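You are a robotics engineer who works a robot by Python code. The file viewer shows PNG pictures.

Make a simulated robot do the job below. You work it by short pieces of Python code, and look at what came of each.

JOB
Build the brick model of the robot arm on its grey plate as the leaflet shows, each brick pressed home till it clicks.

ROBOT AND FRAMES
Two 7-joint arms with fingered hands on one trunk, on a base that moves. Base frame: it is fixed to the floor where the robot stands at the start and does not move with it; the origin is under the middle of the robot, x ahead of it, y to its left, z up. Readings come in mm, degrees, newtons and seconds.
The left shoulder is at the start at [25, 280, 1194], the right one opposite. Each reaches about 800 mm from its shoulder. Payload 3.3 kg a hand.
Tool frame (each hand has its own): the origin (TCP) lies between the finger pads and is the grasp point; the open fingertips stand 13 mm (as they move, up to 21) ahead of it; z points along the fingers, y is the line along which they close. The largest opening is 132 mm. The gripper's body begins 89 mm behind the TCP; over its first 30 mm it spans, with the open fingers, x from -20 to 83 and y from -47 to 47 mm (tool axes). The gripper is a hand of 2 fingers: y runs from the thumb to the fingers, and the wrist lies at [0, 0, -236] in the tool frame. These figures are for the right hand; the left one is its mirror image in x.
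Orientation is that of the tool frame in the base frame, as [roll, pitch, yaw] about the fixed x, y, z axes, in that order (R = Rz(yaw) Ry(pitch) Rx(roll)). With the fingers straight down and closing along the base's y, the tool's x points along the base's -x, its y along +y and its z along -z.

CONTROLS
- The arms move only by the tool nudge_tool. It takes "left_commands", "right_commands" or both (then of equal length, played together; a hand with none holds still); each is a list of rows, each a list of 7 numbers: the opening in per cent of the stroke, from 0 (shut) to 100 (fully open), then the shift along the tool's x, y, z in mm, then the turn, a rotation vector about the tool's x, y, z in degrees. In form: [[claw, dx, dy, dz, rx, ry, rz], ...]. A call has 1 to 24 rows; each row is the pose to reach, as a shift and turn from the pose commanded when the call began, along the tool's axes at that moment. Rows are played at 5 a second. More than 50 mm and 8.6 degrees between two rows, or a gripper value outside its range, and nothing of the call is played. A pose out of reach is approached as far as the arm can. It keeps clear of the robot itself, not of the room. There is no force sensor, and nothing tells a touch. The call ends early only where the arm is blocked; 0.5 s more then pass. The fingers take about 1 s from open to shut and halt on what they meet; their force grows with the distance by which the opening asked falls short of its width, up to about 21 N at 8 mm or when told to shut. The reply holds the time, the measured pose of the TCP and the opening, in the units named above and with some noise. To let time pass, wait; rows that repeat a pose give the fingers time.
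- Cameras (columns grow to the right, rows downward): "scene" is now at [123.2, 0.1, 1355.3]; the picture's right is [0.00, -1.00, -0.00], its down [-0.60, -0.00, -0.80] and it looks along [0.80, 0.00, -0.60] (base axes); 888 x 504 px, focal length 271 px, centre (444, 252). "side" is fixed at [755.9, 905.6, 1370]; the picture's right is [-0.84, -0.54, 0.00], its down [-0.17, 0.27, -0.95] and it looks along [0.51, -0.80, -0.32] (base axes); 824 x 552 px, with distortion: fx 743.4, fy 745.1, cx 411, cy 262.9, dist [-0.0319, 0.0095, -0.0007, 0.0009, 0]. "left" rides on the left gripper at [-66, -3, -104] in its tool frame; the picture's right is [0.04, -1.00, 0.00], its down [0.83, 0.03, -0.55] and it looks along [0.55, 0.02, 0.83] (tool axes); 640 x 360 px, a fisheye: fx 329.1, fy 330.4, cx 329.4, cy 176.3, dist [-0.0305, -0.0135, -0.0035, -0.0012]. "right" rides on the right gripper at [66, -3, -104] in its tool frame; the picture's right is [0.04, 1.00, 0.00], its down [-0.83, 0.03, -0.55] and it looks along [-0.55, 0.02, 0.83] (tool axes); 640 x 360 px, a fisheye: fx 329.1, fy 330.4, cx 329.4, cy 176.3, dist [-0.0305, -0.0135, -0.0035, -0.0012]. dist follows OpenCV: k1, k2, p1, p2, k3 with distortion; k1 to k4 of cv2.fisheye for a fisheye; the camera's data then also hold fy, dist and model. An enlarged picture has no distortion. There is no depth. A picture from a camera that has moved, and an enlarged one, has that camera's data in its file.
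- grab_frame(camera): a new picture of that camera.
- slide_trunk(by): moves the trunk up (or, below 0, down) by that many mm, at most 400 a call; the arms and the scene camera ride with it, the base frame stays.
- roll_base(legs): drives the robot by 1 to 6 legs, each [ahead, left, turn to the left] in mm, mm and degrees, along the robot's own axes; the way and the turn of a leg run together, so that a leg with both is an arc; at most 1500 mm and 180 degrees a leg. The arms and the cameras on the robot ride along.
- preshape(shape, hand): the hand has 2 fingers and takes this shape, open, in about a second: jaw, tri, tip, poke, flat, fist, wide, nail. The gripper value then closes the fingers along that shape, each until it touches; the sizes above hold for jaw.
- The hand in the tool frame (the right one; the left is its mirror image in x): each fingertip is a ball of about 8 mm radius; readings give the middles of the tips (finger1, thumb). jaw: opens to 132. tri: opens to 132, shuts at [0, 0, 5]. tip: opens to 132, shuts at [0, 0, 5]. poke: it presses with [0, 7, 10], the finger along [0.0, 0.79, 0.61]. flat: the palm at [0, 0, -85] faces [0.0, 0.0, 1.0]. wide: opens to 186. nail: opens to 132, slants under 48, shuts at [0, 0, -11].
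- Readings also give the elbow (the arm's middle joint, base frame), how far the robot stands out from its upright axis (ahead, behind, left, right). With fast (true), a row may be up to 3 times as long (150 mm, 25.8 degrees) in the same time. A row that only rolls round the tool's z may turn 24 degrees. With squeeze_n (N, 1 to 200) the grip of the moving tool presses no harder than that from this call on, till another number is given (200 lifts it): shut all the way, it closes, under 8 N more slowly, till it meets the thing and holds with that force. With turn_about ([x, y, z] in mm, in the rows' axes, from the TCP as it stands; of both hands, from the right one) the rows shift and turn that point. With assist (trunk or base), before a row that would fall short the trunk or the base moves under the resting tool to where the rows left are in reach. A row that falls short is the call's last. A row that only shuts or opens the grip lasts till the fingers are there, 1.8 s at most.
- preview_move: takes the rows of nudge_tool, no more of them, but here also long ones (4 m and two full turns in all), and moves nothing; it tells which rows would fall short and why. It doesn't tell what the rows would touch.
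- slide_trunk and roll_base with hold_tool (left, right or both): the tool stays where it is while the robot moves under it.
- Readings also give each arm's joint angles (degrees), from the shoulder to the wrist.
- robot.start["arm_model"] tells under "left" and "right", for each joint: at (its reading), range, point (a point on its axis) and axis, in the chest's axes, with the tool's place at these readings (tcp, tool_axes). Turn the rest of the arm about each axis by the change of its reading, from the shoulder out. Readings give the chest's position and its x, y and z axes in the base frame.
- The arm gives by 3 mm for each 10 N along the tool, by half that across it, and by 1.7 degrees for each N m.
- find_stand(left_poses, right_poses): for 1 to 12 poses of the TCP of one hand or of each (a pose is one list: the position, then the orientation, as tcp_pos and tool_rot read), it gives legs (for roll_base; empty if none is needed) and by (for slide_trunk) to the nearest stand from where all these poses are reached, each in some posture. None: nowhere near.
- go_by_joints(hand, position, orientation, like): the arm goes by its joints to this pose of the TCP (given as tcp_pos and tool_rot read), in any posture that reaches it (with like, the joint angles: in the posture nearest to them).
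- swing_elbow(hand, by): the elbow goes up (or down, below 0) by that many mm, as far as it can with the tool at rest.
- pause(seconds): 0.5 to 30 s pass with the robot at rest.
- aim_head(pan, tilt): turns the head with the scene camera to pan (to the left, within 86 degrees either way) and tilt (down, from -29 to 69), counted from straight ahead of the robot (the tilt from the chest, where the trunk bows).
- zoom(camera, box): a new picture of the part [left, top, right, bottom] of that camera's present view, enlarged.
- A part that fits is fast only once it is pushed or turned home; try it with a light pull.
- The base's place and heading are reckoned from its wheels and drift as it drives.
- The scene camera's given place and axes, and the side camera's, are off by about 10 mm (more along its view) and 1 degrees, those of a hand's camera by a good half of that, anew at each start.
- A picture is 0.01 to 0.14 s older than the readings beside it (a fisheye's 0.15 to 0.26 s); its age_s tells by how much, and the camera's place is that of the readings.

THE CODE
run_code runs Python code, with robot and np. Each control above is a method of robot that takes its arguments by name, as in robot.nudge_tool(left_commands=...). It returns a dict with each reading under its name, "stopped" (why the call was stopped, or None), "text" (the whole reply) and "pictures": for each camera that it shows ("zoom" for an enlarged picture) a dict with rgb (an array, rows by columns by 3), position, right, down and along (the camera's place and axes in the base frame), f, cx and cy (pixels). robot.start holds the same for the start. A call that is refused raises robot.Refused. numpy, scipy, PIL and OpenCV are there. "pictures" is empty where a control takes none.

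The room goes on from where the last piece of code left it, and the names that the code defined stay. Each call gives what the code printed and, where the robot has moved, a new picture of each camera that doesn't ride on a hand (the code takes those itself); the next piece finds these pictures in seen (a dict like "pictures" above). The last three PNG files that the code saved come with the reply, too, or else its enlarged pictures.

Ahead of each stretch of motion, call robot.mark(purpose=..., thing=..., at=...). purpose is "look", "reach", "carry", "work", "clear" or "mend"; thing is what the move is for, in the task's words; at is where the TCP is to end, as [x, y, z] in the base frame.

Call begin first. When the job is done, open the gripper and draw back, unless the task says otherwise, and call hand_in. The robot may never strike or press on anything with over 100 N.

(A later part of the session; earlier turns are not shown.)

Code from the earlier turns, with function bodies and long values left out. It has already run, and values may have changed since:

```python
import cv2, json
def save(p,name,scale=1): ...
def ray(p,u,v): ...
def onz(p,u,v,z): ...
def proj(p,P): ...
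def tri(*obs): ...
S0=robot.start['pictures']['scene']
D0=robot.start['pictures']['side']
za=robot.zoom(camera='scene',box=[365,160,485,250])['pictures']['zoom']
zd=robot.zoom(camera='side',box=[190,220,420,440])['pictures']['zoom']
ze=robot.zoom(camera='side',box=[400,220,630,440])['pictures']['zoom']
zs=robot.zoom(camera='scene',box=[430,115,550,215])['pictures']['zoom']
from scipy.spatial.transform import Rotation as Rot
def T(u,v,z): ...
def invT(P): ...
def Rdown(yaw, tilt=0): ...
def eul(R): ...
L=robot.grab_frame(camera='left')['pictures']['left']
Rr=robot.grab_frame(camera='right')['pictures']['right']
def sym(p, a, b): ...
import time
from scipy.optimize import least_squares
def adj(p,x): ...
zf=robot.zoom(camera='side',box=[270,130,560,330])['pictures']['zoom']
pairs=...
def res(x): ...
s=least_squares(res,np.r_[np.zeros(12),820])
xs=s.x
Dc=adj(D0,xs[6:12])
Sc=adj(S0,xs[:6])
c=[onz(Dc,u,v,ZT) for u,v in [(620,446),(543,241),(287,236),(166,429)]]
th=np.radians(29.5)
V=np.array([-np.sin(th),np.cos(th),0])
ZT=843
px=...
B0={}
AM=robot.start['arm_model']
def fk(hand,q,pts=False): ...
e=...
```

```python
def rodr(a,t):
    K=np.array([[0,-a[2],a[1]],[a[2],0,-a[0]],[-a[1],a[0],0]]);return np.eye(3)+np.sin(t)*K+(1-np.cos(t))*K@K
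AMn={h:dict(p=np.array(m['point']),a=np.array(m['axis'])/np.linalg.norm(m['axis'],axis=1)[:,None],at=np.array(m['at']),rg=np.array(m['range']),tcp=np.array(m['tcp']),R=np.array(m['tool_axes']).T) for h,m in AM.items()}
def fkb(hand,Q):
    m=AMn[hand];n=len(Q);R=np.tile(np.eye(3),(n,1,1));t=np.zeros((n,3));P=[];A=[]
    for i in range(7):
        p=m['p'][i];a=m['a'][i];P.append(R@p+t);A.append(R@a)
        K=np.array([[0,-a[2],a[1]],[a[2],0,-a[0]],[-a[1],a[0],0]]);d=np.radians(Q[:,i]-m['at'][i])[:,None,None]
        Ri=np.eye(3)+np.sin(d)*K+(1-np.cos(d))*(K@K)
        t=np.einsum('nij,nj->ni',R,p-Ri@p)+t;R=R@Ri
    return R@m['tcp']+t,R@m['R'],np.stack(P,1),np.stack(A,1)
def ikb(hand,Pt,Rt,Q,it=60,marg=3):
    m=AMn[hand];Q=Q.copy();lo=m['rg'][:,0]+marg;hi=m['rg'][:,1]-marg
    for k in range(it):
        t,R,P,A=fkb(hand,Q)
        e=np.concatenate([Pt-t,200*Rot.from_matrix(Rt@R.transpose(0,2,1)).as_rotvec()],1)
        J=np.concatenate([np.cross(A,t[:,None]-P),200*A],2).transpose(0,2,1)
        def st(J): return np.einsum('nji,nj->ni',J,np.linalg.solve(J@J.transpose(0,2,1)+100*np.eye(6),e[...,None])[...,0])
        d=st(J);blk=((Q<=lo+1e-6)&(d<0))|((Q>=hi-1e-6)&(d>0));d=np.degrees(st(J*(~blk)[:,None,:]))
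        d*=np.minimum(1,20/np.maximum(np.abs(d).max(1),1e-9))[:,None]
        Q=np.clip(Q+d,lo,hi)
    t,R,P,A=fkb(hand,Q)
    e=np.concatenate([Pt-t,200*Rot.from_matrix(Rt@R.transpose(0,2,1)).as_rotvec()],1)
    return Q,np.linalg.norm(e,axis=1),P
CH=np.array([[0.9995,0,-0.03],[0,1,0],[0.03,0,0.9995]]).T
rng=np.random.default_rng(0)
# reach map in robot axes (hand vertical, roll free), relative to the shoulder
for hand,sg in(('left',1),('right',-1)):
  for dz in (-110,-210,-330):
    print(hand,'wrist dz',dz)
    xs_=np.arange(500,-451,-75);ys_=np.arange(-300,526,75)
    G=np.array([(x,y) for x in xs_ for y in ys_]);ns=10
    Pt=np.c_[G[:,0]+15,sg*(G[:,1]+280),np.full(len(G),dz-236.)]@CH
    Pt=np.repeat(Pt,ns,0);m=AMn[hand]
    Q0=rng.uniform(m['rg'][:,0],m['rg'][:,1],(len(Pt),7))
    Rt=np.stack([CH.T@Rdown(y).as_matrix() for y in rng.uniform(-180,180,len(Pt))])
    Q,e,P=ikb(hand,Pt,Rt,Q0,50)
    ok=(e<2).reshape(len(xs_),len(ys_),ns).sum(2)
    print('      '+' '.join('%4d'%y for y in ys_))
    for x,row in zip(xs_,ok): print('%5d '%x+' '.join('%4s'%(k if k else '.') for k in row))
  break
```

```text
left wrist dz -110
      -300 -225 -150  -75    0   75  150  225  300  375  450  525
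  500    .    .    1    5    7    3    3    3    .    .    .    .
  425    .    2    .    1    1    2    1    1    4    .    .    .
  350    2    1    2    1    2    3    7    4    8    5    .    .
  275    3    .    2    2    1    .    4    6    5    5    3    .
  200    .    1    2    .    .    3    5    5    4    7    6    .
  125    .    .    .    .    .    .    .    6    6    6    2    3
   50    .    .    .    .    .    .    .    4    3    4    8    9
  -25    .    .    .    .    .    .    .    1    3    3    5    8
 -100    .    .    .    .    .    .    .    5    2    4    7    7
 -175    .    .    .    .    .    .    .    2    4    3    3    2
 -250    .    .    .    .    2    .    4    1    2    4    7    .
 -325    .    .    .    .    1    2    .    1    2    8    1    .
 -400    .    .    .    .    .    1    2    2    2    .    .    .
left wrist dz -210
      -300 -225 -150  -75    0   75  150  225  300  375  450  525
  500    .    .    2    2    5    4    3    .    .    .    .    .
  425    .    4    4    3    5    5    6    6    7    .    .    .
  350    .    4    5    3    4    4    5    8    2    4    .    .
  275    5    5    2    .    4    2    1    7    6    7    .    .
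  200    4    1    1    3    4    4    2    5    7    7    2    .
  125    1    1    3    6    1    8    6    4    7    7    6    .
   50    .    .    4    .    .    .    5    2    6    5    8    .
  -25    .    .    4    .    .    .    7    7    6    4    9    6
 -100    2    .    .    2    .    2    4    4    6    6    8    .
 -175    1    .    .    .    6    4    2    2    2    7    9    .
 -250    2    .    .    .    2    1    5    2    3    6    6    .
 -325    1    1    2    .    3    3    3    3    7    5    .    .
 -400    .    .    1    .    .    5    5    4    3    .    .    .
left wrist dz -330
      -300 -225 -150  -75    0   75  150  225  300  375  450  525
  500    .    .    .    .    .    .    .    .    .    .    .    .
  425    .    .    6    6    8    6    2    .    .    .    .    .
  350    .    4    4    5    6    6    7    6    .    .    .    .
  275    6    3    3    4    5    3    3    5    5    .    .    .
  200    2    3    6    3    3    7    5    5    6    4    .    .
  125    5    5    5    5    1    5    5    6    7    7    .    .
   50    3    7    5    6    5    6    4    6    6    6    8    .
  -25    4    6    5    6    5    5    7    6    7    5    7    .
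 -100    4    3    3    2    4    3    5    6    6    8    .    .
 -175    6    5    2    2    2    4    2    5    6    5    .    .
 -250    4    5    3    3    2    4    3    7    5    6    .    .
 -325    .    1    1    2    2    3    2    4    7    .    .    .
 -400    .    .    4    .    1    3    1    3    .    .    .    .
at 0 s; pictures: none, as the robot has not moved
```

```python
def segdist_leaf(X):
    # X[...,3] table coords -> distance to leaflet board (slanted rectangle) 
    a=np.array([108,845.]);b=np.array([259,1111.]);d=b-a
    p=X[...,[0,2]]-a;s=np.clip(p@d/(d@d),0,1);r=np.linalg.norm(p-s[...,None]*d,axis=-1)
    dv=np.maximum(0,np.maximum(X[...,1]+197,-621-X[...,1]))
    return np.hypot(r,dv)
def chest_T(au,av,phi,tr):
    R=Rot.from_euler('z',phi,degrees=True).as_matrix()
    return np.array([au,av,0])+R@np.array([10.8,0,1193+tr]),R@CH
def clear(Pw):
    # Pw n,7,3 in table coords
    out=[]
    for i,j,r in((1,3,65),(3,4,58),(4,5,50)):
        s=np.linspace(0,1,8)[None,:,None];X=Pw[:,i,None]*(1-s)+Pw[:,j,None]*s
        out.append(np.minimum(segdist_leaf(X),np.minimum(620-X[...,0],X[...,2]-880)).min(1)-r)
    return np.min(out,0)
def score(hand,st,targets,ns=14):
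    c,Rc=chest_T(*st);m=AMn[hand];G=np.array(targets)
    Pt=np.repeat((G-c)@Rc,ns,0)
    Q0=rng.uniform(m['rg'][:,0],m['rg'][:,1],(len(Pt),7));Q0[:,6]*=0.3
    Rt=np.stack([Rc.T@Rdown(y).as_matrix() for y in rng.uniform(-180,180,len(Pt))])
    rg=m['rg'].copy();m['rg'][6]=[-720,720]
    Q,e,P=ikb(hand,Pt,Rt,Q0,35,marg=8);m['rg'][:]=rg
    Pw=P@Rc.T+c;cl=clear(Pw);cl[e>2]=-99
    cl=cl.reshape(len(G),ns);k=cl.argmax(1)
    return cl.max(1),Q.reshape(len(G),ns,7)[np.arange(len(G)),k]
names=list(B0)+['P1lo','P2lo','P1hi','P2hi']
tg=[np.r_[B0[n][:2],860] for n in B0]+[[441,-279,866],[441,-375,866],[441,-263,1040],[441,-375,1040]]
print(' '*22+' '.join('%6s'%n[:6] for n in names))
t0=time.time()
for hand,phi,au,av in [('left',-30,-165,-480),('left',-45,-170,-480),('left',-60,-165,-480),('left',-60,-165,-420),('left',-75,-150,-420),('left',-90,-140,-370),('right',60,-165,-370),('right',75,-150,-400)]:
    for tr in (80,160,240):
        cl,Q=score(hand,(au,av,phi,tr),tg)
        print('%5s %4d %5d %4d  '%(hand,phi,av,tr)+' '.join('%6s'%('.' if x<-90 else int(x)) for x in cl))
print(time.time()-t0)
r=robot.preview_move(left_commands=[[100,0,0,-50,0,0,30]]);print(r)
```

```text
slopeA   o2x3  o2x2A  b2x4A  o2x2B  brndA slopeB  white  brndB slopeC   tile bplate brownB  o2x2C   o2x8 brownA   b1x1   blue  b2x4B slopeD   P1lo   P2lo   P1hi   P2hi
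 left  -30  -480   80      17     28      .    101     68     65    124    163      .      .     98      .      .      .      .      .      .     34      5      .     89     84    129    129
 left  -30  -480  160       .      .      .     97     68     66    124    163    123    123    105      .      .      .      .      .      .     14      .      .     94     84    129    129
 left  -30  -480  240       .      .      .      .     68     65    124    163    123    123    105      .      .      .      .      .      .      .      .      .     60      .    129    129
 left  -45  -480   80      33     71     17    108     68     65    124    114      .      .    105     96      .      .      .      .     51     63     67     54    113    107    129    129
 left  -45  -480  160       .     70      .    111     68     65    124    163    123    120     96     87      .      .      .      .     38     75     96     62    117    118    129    129
 left  -45  -480  240       .      .      .     93     66     65    124    163    123    123    105     71      .      .      .      .      .     65      .      .    112    111    129    129
 left  -60  -480   80      68     71     16    109     66     62    103    102      .      .      .     96    121     63      0     57     91     77    101     30    123    125    129    129
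 left  -60  -480  160       .     71     16    111     67     65    124    162    123    123     77     96    131     57      .     65     95     78    101     63    127    119    129    129
 left  -60  -480  240       .      .      .     94     68     65    124    162    122    123    105     96      .      .      .      .     78     78    101     62    125    126    129    129
 left  -60  -420   80      68     71     16    123     68     65    102    129      .      .     88     64      .    -10      .      9     58     65    101     51    126    125    129    129
 left  -60  -420  160      68     71     16    127     68     65    123    162    123     75     58     96      .      .      .      .     78     77    101     58    121    122    129    129
 left  -60  -420  240       .     72      .    121     68     66    124    163    123    123    105     96      .      .      .      .     46     78    101     27    126    125    129    129
 left  -75  -420   80      66     71     16    115     67     47     56    103      .      .      .     96    104     75     78     94     70     78    101     58    125    123    129    129
 left  -75  -420  160      68     71     16    124     68     65    124     95     67    123     90     86    129     76     62     94     96     78     97     60    122    119    129    129
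 left  -75  -420  240       .     71     16    112     68     65    123     69     51    123     59     96    119     41      .     89     96     78     93     66    124    119    128    124
 left  -90  -370   80      64     67     16     99     64     60      .      .      .      .      .     76    120     87     98     95     91     78    101     66    121    120    129    129
 left  -90  -370  160      68     71     16    122     68     65     53     49     37    121     50     96    137     90    108     94     96     78     98     66    117    115    129    129
 left  -90  -370  240       .     71     16    105     68     65     97    119     99    123    105     96    142     78      .     94     96     78     99     66    122    117    127    121
right   60  -370   80       .     15     16      0     41     57    108    139    123      .      .     95     69    105    121     94     96     78    101     66    105    123    129    129
right   60  -370  160       .      .      .      .     42     41     99     97    117     78    105     96    165    110    124     94     95     78    100     66    115    122    129    129
right   60  -370  240       .      .      .      .     -3     65     87    106    116    104    105     96    166    110    109     94     96     78    101     66    115    123    129    129
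right   75  -400   80      25     71     16     92     59     54    109    143    123      .      .     87    116     92    120     94     96     78    101     52    122    124    129    129
right   75  -400  160       .     71     16     80     63     27    116    114    113     65     61     68    145    102    127     94     96     78     99     66    121    114    129    129
right   75  -400  240       .      .      .      .     58     65    122    141     87    123    105     96    131    100    111     94     96     78    101     66    126    121    129    125
8.582191944122314
{'stopped': None, 'text': 'every row is in reach\nleft fingertips at the last pose, as now bent (base frame): [[422.0, 201.0, 1136.0], [347.0, 72.0, 1136.0]]', 'every row is in reach': '', 'left fingertips at the last pose, as now bent (base frame)': [[422.0, 201.0, 1136.0], [347.0, 72.0, 1136.0]], 'pictures': {}}
at 0 s; pictures: scene, side
```

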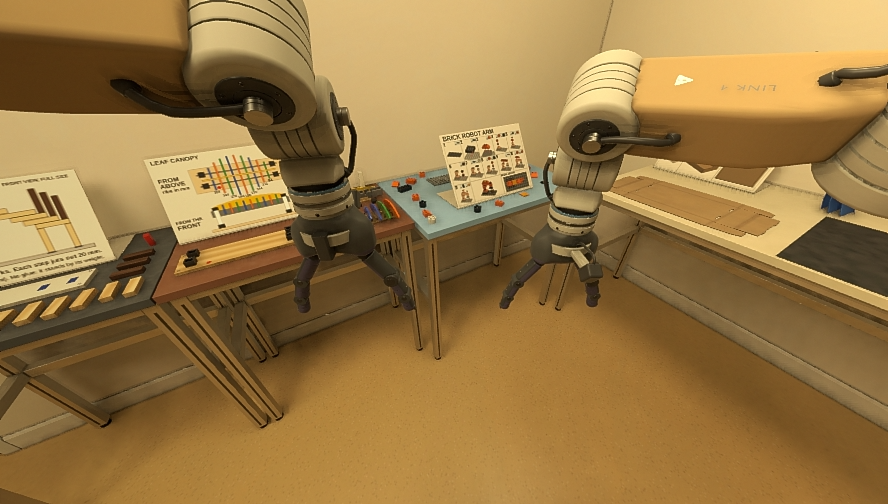

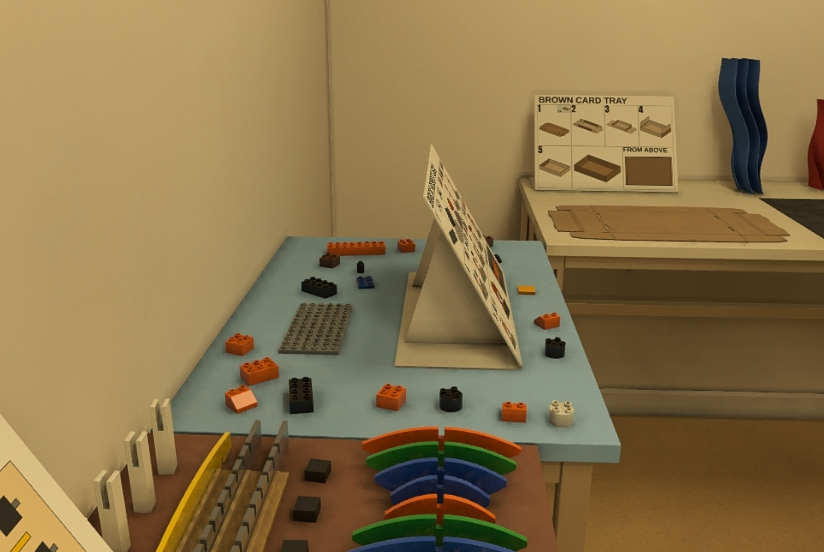

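```python
def rectify(p,corners,W,H):
    M=cv2.getPerspectiveTransform(np.float32(corners),np.float32([[0,0],[W,0],[W,H],[0,H]]))
    return cv2.warpPerspective(p['rgb'],M,(W,H),flags=cv2.INTER_CUBIC)
ims=[]
for i in range(6):
    z=robot.zoom(camera='scene',box=[436,120,540,212])['pictures']['zoom'];ims.append(z['rgb'].astype(float))
print(z['f'],z['rgb'].shape)
def reproj(pa,pts,pb): return np.array([proj(pb,ray(pa,*q)[0]+1000*ray(pa,*q)[1])[0] for q in pts])
cs=reproj(zs,[(187,104),(589,41),(661,366),(284,471)],z)
z['rgb']=np.mean(ims,0).astype(np.uint8)
im=rectify(z,cs,1700,1220);save(im[140:700],'z1.png');save(im[500:],'z2.png')
```

```text
1485.0 (504, 888, 3)
at 0 s; pictures: z1.png, z2.png
```

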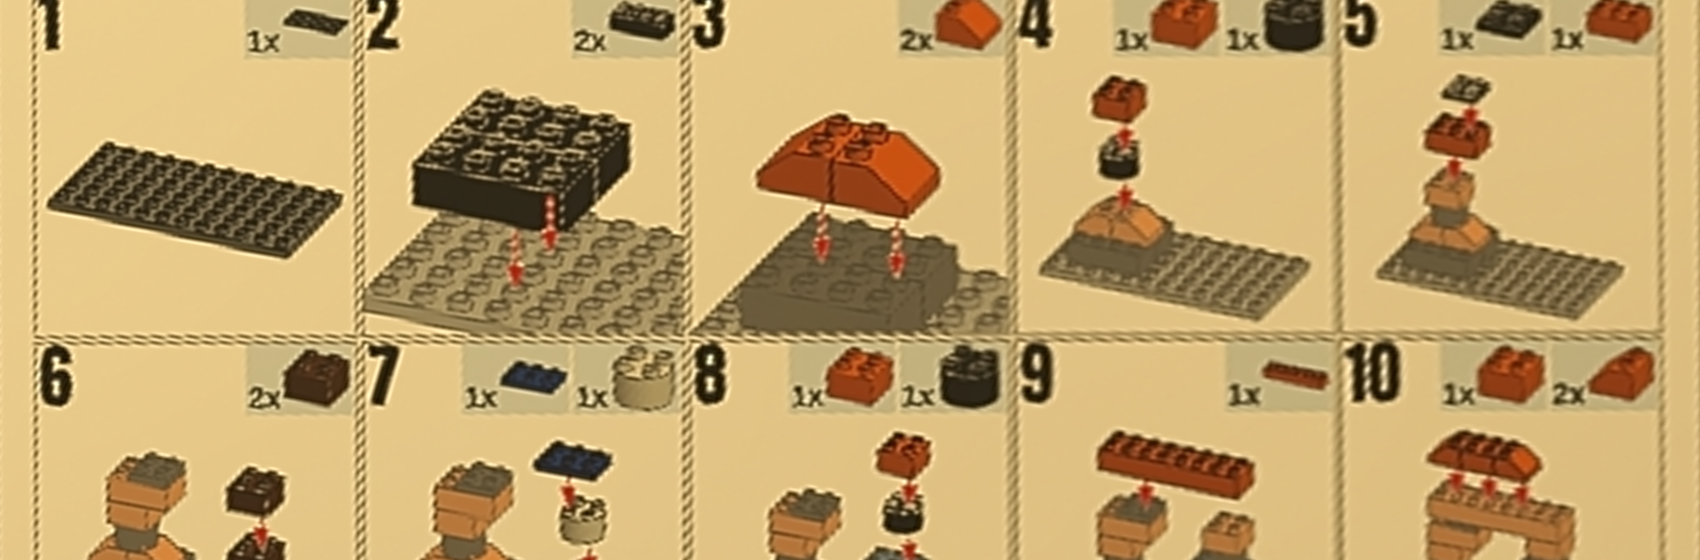

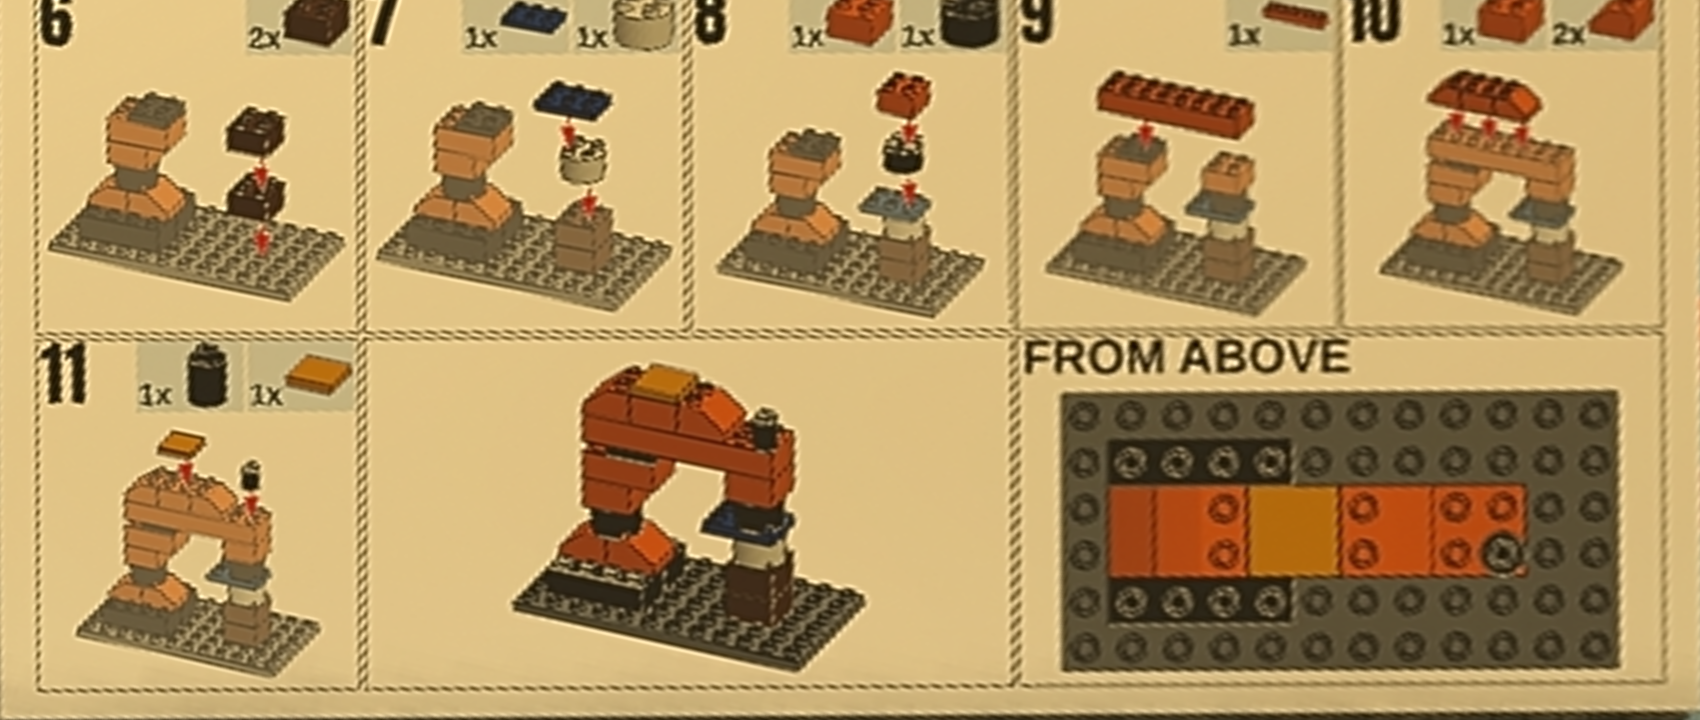

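```python
ST=dict(robot.start)
def upd(r):
    for k,v in r.items():
        if k not in('pictures','text','stopped'): ST[k]=v
    if r.get('stopped'): print('STOPPED',r['stopped'])
    return r
def arc(dx,dy,dth):
    t=np.radians(dth);k=1 if abs(t)<1e-6 else 2*np.sin(t/2)/t
    c,s=np.cos(-t/2),np.sin(-t/2);return [float((c*dx-s*dy)/k),float((s*dx+c*dy)/k),float(dth)]
g=T(-520,-440,0);hd=29.5-70
tcp_end=g+Rot.from_euler('z',hd,degrees=True).apply([386,136,1240])
robot.mark(purpose='reach',thing='bricks on the blue table',at=[float(x) for x in tcp_end])
r=upd(robot.slide_trunk(by=150))
print(arc(g[0],g[1],hd))
r=upd(robot.roll_base(legs=[arc(g[0],g[1],hd)]));print(r['text'])
r=upd(robot.aim_head(pan=72,tilt=42));print(r['text'][-300:])
```

```text
[900.4779719436297, -275.1407954601369, -40.5]
clock: 9.8
left_tcp_pos: [1104.1, -706.4, 1241.5]
left_tool_rot: [179.9, -0.2, 139.0]
left_grip_width: 132.2
left_shape: jaw
left_fingertips: [[-0.2, 74.7, 4.6], [-0.5, -74.8, 5.4]]
left_joint angles: [133.4, 9.2, -110.2, 87.9, -80.2, 42.7, -105.3]
left_elbow: [1102.8, -485.5, 1532.1]
right_tcp_pos: [950.5, -972.0, 1175.7]
right_tool_rot: [179.9, -0.1, 139.0]
right_grip_width: 131.9
right_shape: jaw
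right_fingertips: [[-0.3, 74.8, 5.2], [-0.1, -74.1, 4.8]]
right_joint angles: [119.5, 9.5, -110.2, 74.4, -84.1, 31.6, 61.4]
right_elbow: [736.5, -966.3, 1478.8]
trunk travel left (down, up): [-625.0, 136.0]
robot x, y, heading: [721.5, -557.0, -40.7]
stands out: [492.0, 297.0, 365.0, 374.0]
chest position: [728.6, -560.7, 1342.5]
chest axes: [[0.755, -0.6557, -0.0079], [0.6557, 0.755, 0.0006], [0.0056, -0.0056, 1.0]]
head pan, tilt: [0.1, 36.3]
cut short: leg 1
8.6, 1477.3]
trunk travel left (down, up): [-625.0, 136.0]
robot x, y, heading: [721.4, -556.9, -40.7]
stands out: [492.0, 297.0, 365.0, 373.0]
chest position: [726.7, -559.6, 1343.1]
chest axes: [[0.7551, -0.6556, -0.0073], [0.6556, 0.7551, 0.0], [0.0055, -0.0048, 1.0]]
head pan, tilt: [72.0, 41.9]
at 12 s; pictures: scene, side
```

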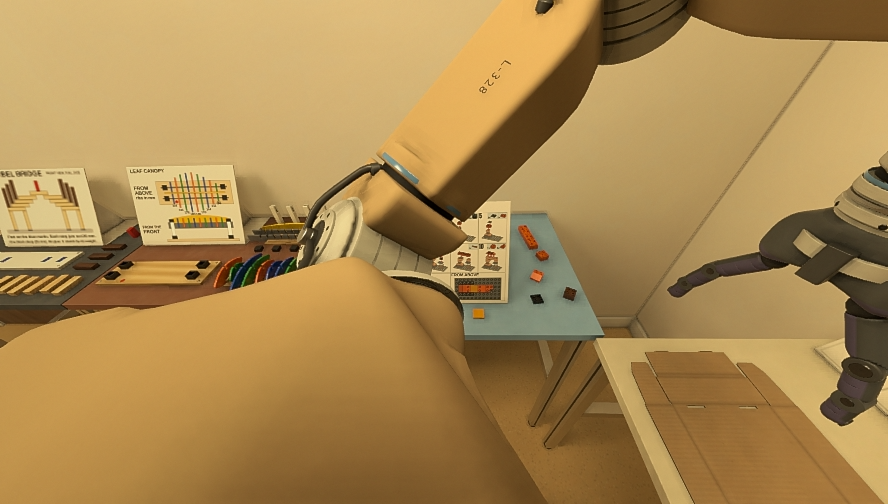

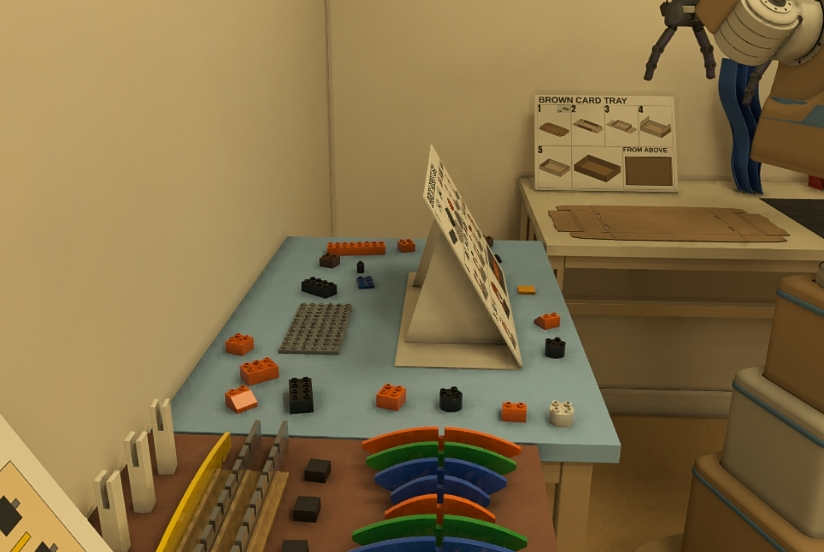

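```python
S1=seen['scene'];D1=seen['side']
zg=robot.zoom(camera='scene',box=[430,195,610,345])['pictures']['zoom'];save(zg,'z1.png',1.5)
zh=robot.zoom(camera='scene',box=[440,200,520,305])['pictures']['zoom'];save(zh,'z2.png',1.5)
zi=robot.zoom(camera='side',box=[500,100,824,552])['pictures']['zoom'];save(zi,'z3.png',1.3)
print(invT([721.5,-557,0]))
def onv(p,u,v,vv):
    o,d=ray(p,u,v);s=(vv-invT(o)[1])/(d@V);return invT(o+s*d)
for n,(u,v,vv) in dict(st3=(778,292,-370),st2=(735,388,-340),st1=(695,478,-310),chest=(755,160,-330),st3b=(765,370,-370)).items(): print(n,onv(Dc,u,v,vv))
print(S1['position'],S1['along'])
```

```text
[-530.4 -432.9    0. ]
st3 [-332.  -370.   913.6]
st2 [-274.2 -340.   747.4]
st1 [-218.3 -310.   584.5]
chest [-244.4 -330.  1143.6]
st3b [-333.3 -370.   768. ]
[ 817.6 -518.  1496.3] [ 0.6  0.4 -0.7]
at 12 s; pictures: z1.png, z2.png, z3.png
```

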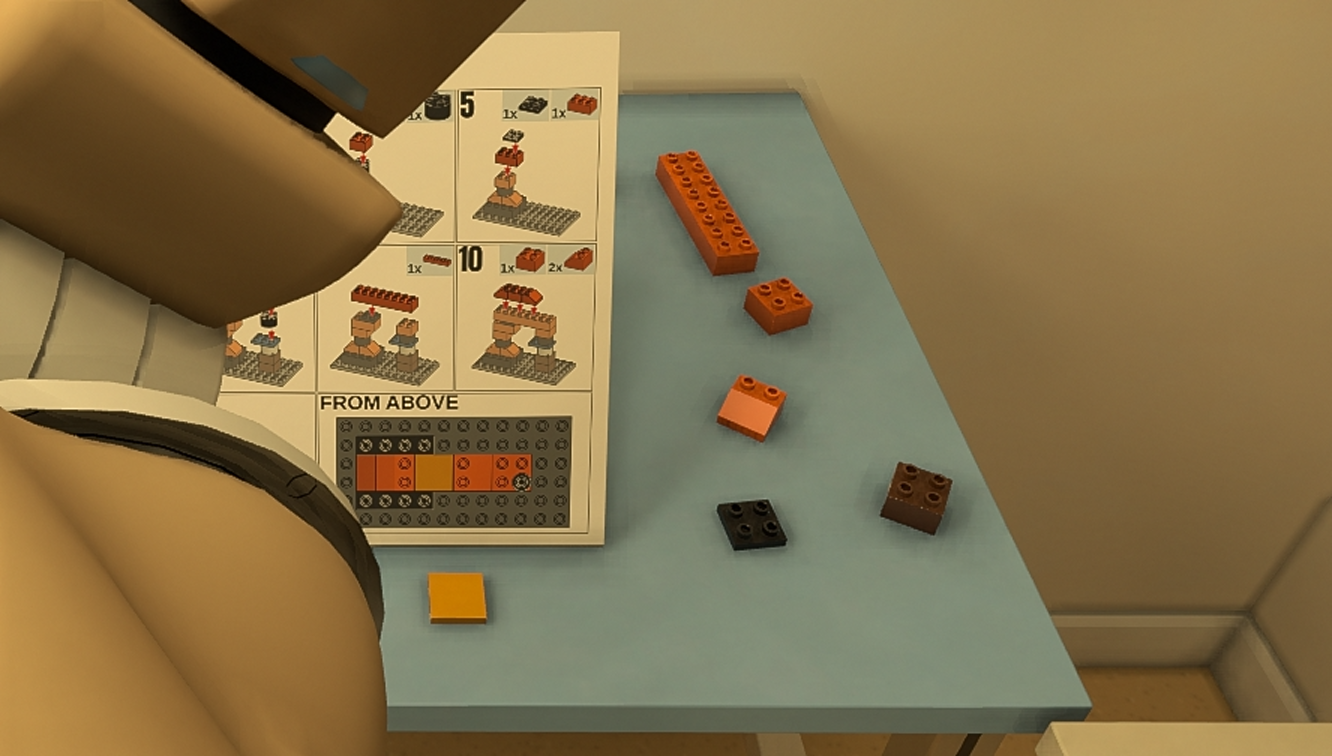

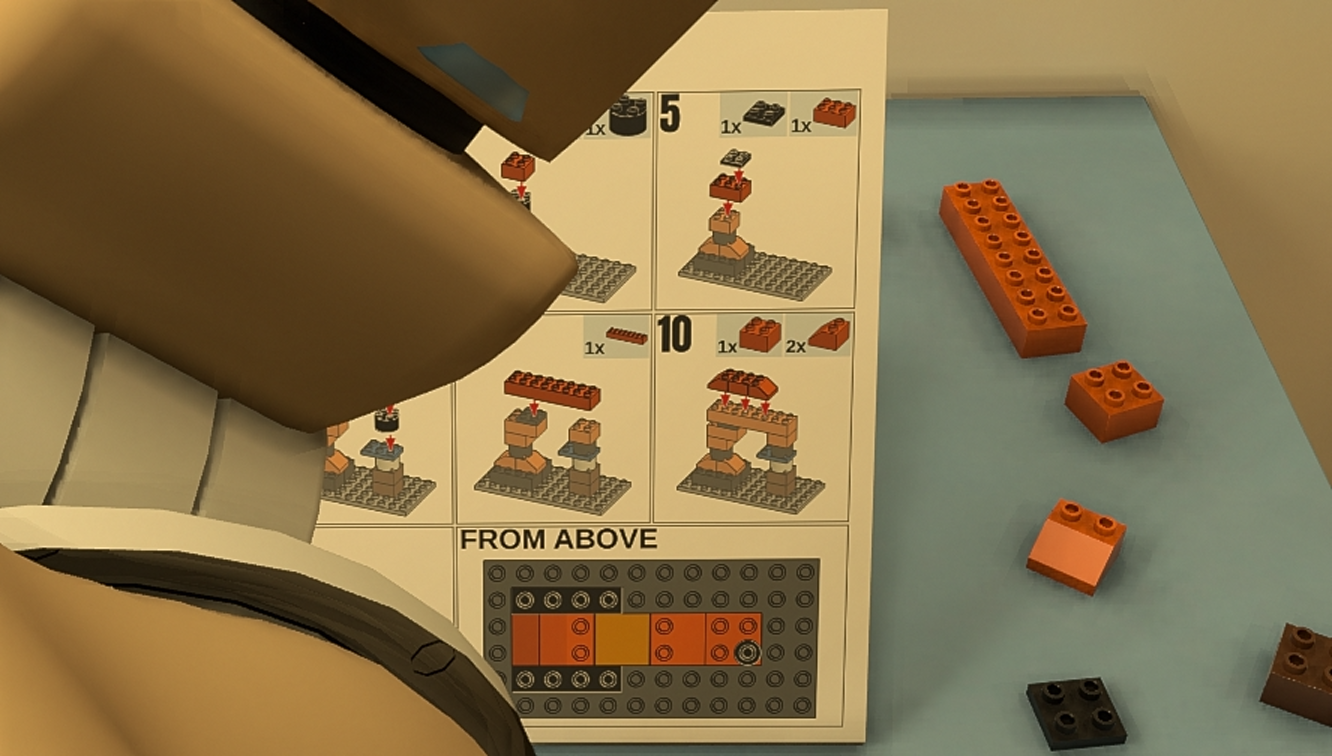

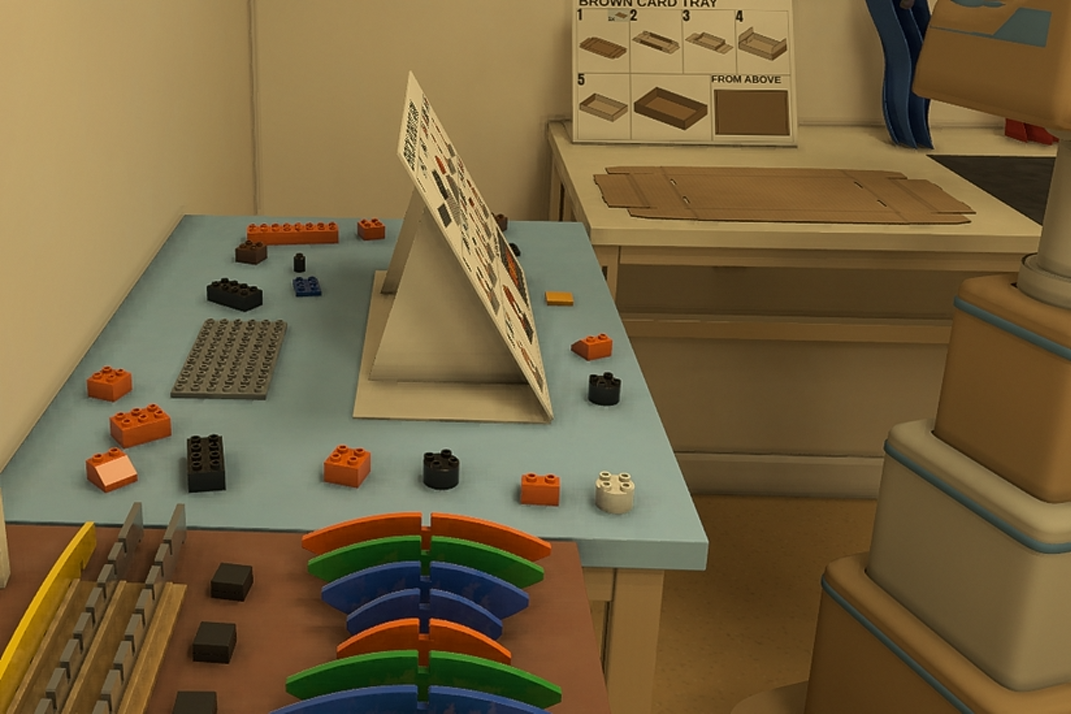

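```python
def camadj_scene(p):
    # carry the start correction along in the camera's own axes
    B0_=np.array([S0['right'],S0['down'],S0['along']]).T;B1=np.array([p['right'],p['down'],p['along']]).T
    M=B1@B0_.T
    return adj(p,np.r_[M@xs[:3],M@xs[3:6]])
for p,nm in((zg,'raw'),(camadj_scene(zg),'adj')):
    print(nm,[invT(onz(p,u/1.5,v/1.5,ZT)) for u,v in[(390,706),(1091,707),(803,93),(604,546)]], 'leg',invT(onz(S1 if nm=='raw' else camadj_scene(S1),531,425,0)),'beige leg',invT(onz(S1 if nm=='raw' else camadj_scene(S1),547,447,0)))
    print(' tile',invT(onz(p,457/1.5,595/1.5,ZT+6.4)),np.linalg.norm(onz(p,429/1.5,574/1.5,ZT+6.4)-onz(p,485/1.5,574/1.5,ZT+6.4)),'2x8 len',np.linalg.norm(onz(p,657/1.5,158/1.5,ZT+19.2)-onz(p,717/1.5,256/1.5,ZT+19.2)))
def pose(h):
    return np.array(ST[h+'_tcp_pos'],float),Rot.from_euler('xyz',ST[h+'_tool_rot'],degrees=True).as_matrix()
t,R=pose('left');tips=t+np.array(ST['left_fingertips'])@R.T;print(tips,proj(Dc,tips))
zj=robot.zoom(camera='side',box=[620,0,760,100])['pictures']['zoom'];print(proj(adj(zj,xs[6:12]),tips));save(zj,'z1.png')
L=robot.grab_frame(camera='left')['pictures']['left'];save(L,'z2.png',1.5)
Rr=robot.grab_frame(camera='right')['pictures']['right'];save(Rr,'z3.png',1.5)
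```

```text
raw [array([ -34.3, -490.7,  843. ]), array([ -26.1, -863. ,  843. ]), array([ 553.4, -858.9,  843. ]), array([  74. , -620.2,  843. ])] leg [  -3.3 -849.2    0. ] beige leg [ -90.2 -903.6    0. ]
 tile [  32.8 -530.4  849.4] 32.10595309217384 2x8 len 117.96775460179643
adj [array([ -12.7, -470.5,  843. ]), array([ -10.3, -844.5,  843. ]), array([ 590.2, -847. ,  843. ]), array([  96.9, -602.3,  843. ])] leg [  28.2 -806.9    0. ] beige leg [ -59.6 -860.7    0. ]
 tile [  56.  -511.2  849.4] 32.69969141630234 2x8 len 124.38363626401853
[[1153.2 -649.9 1236.1]
 [1055.4 -763.  1235.3]] [[664.3  75. ]
 [726.9  74.1]]
[[268.8 412.7]
 [612.6 406. ]]
at 12 s; pictures: z1.png, z2.png, z3.png
```

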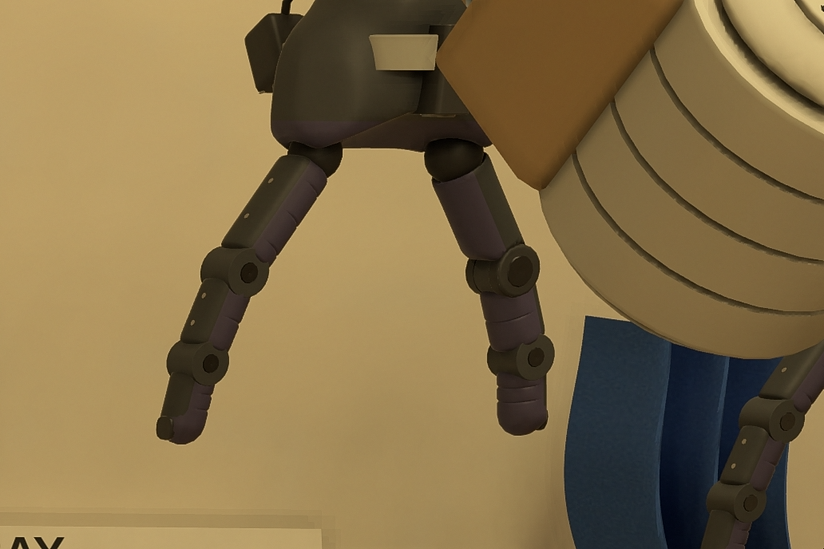

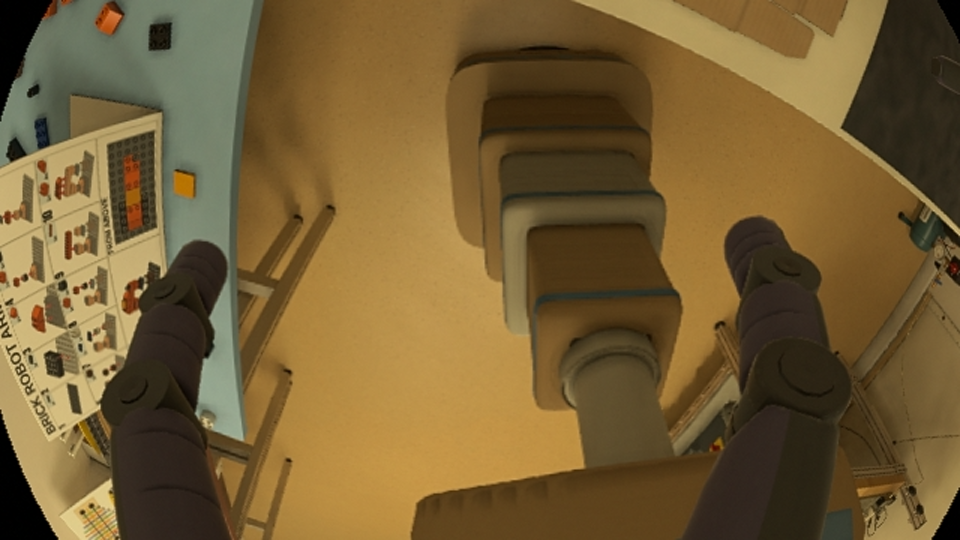

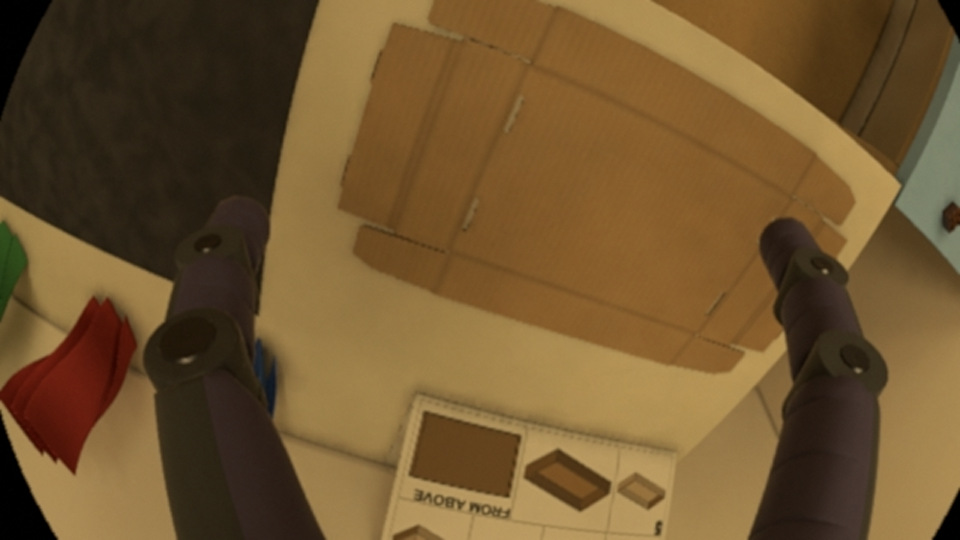

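```python
zk=robot.zoom(camera='left',box=[0,60,150,300])['pictures']['zoom'];print({a:(b if a!='rgb' else b.shape) for a,b in zk.items()})
save(np.ascontiguousarray(np.rot90(zk['rgb'],-1)),'z1.png',2)
zl=robot.zoom(camera='left',box=[30,0,170,140])['pictures']['zoom'];save(zl,'z2.png',1.5)
```

```text
{'position': array([1153.1, -750.3, 1344.4]), 'right': array([-0.7, -0.7, -0. ]), 'down': array([-0.6,  0.6,  0.6]), 'along': array([-0.4,  0.4, -0.8]), 'f': 149.2, 'cx': 319.8, 'cy': 319.8, 'age_s': 0.239, 'rgb': (640, 640, 3)}
at 12 s; pictures: z1.png, z2.png
```

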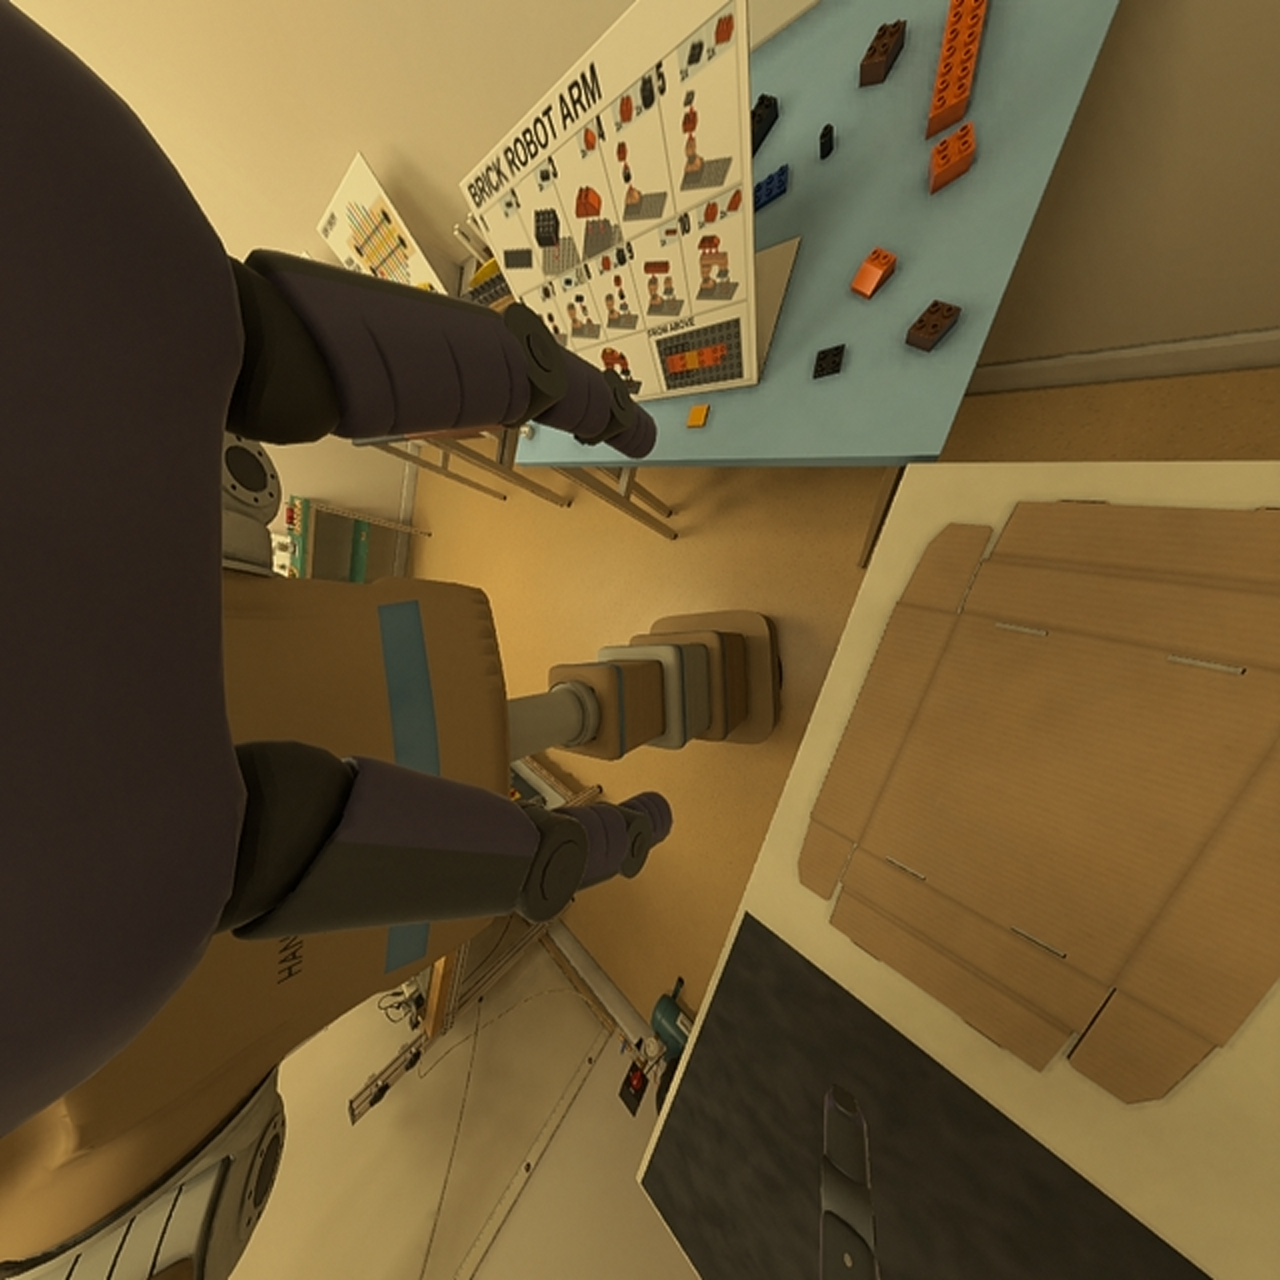

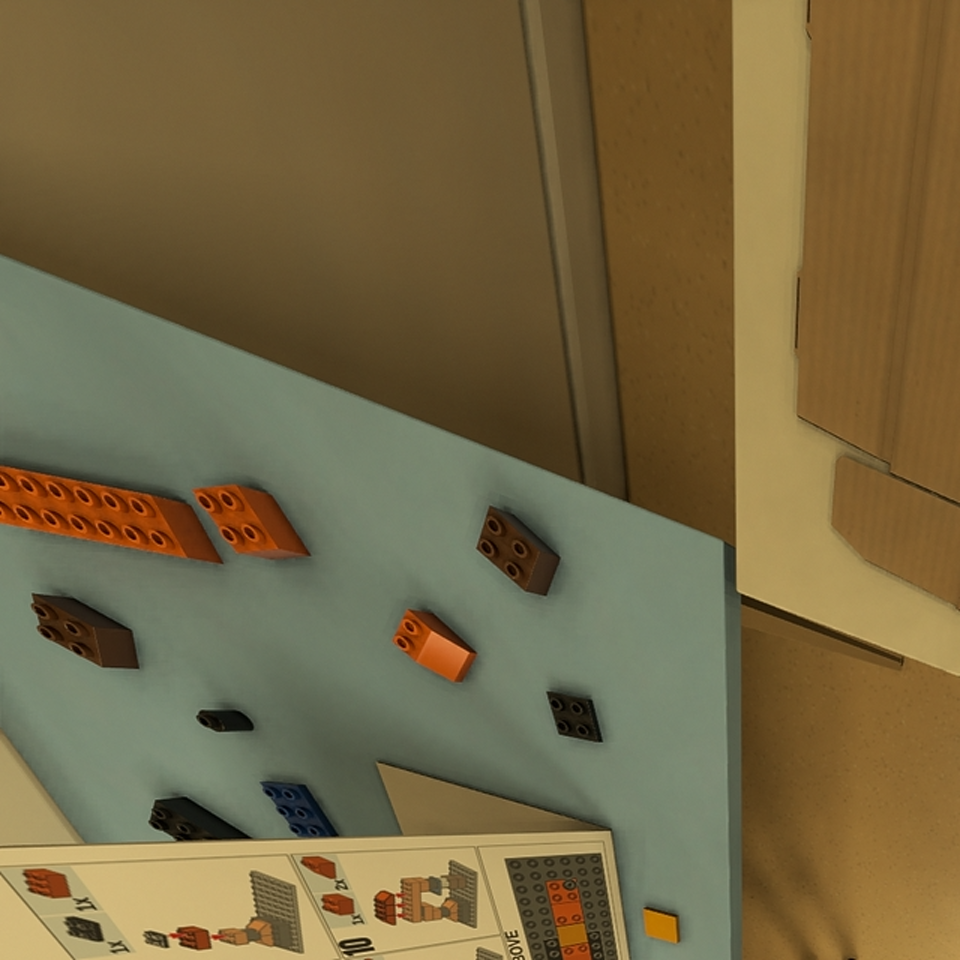

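```python
def undist_box(p,box): pass
outs=[]
for box in ([45,150,85,190],[35,190,75,230]):
    z=robot.zoom(camera='left',box=box);print(z['text']);z=z['pictures']['zoom'];print(z['f'],z['cx'],z['cy'])
    outs.append(np.ascontiguousarray(np.rot90(z['rgb'],-1)))
save(np.hstack(outs),'z1.png',1.2)
z=robot.zoom(camera='left',box=[20,100,60,140])['pictures']['zoom'];z2=robot.zoom(camera='left',box=[8,215,48,255])['pictures']['zoom']
save(np.hstack([np.rot90(z['rgb'],-1),np.rot90(z2['rgb'],-1)]),'z2.png',1.2)
```

```text
6.38 times; it has an f, cx and cy of its own
2100.5 2636.8 378.5
5.48 times; it has an f, cx and cy of its own
1801.9 2472.1 46.1
at 12 s; pictures: z1.png, z2.png
```

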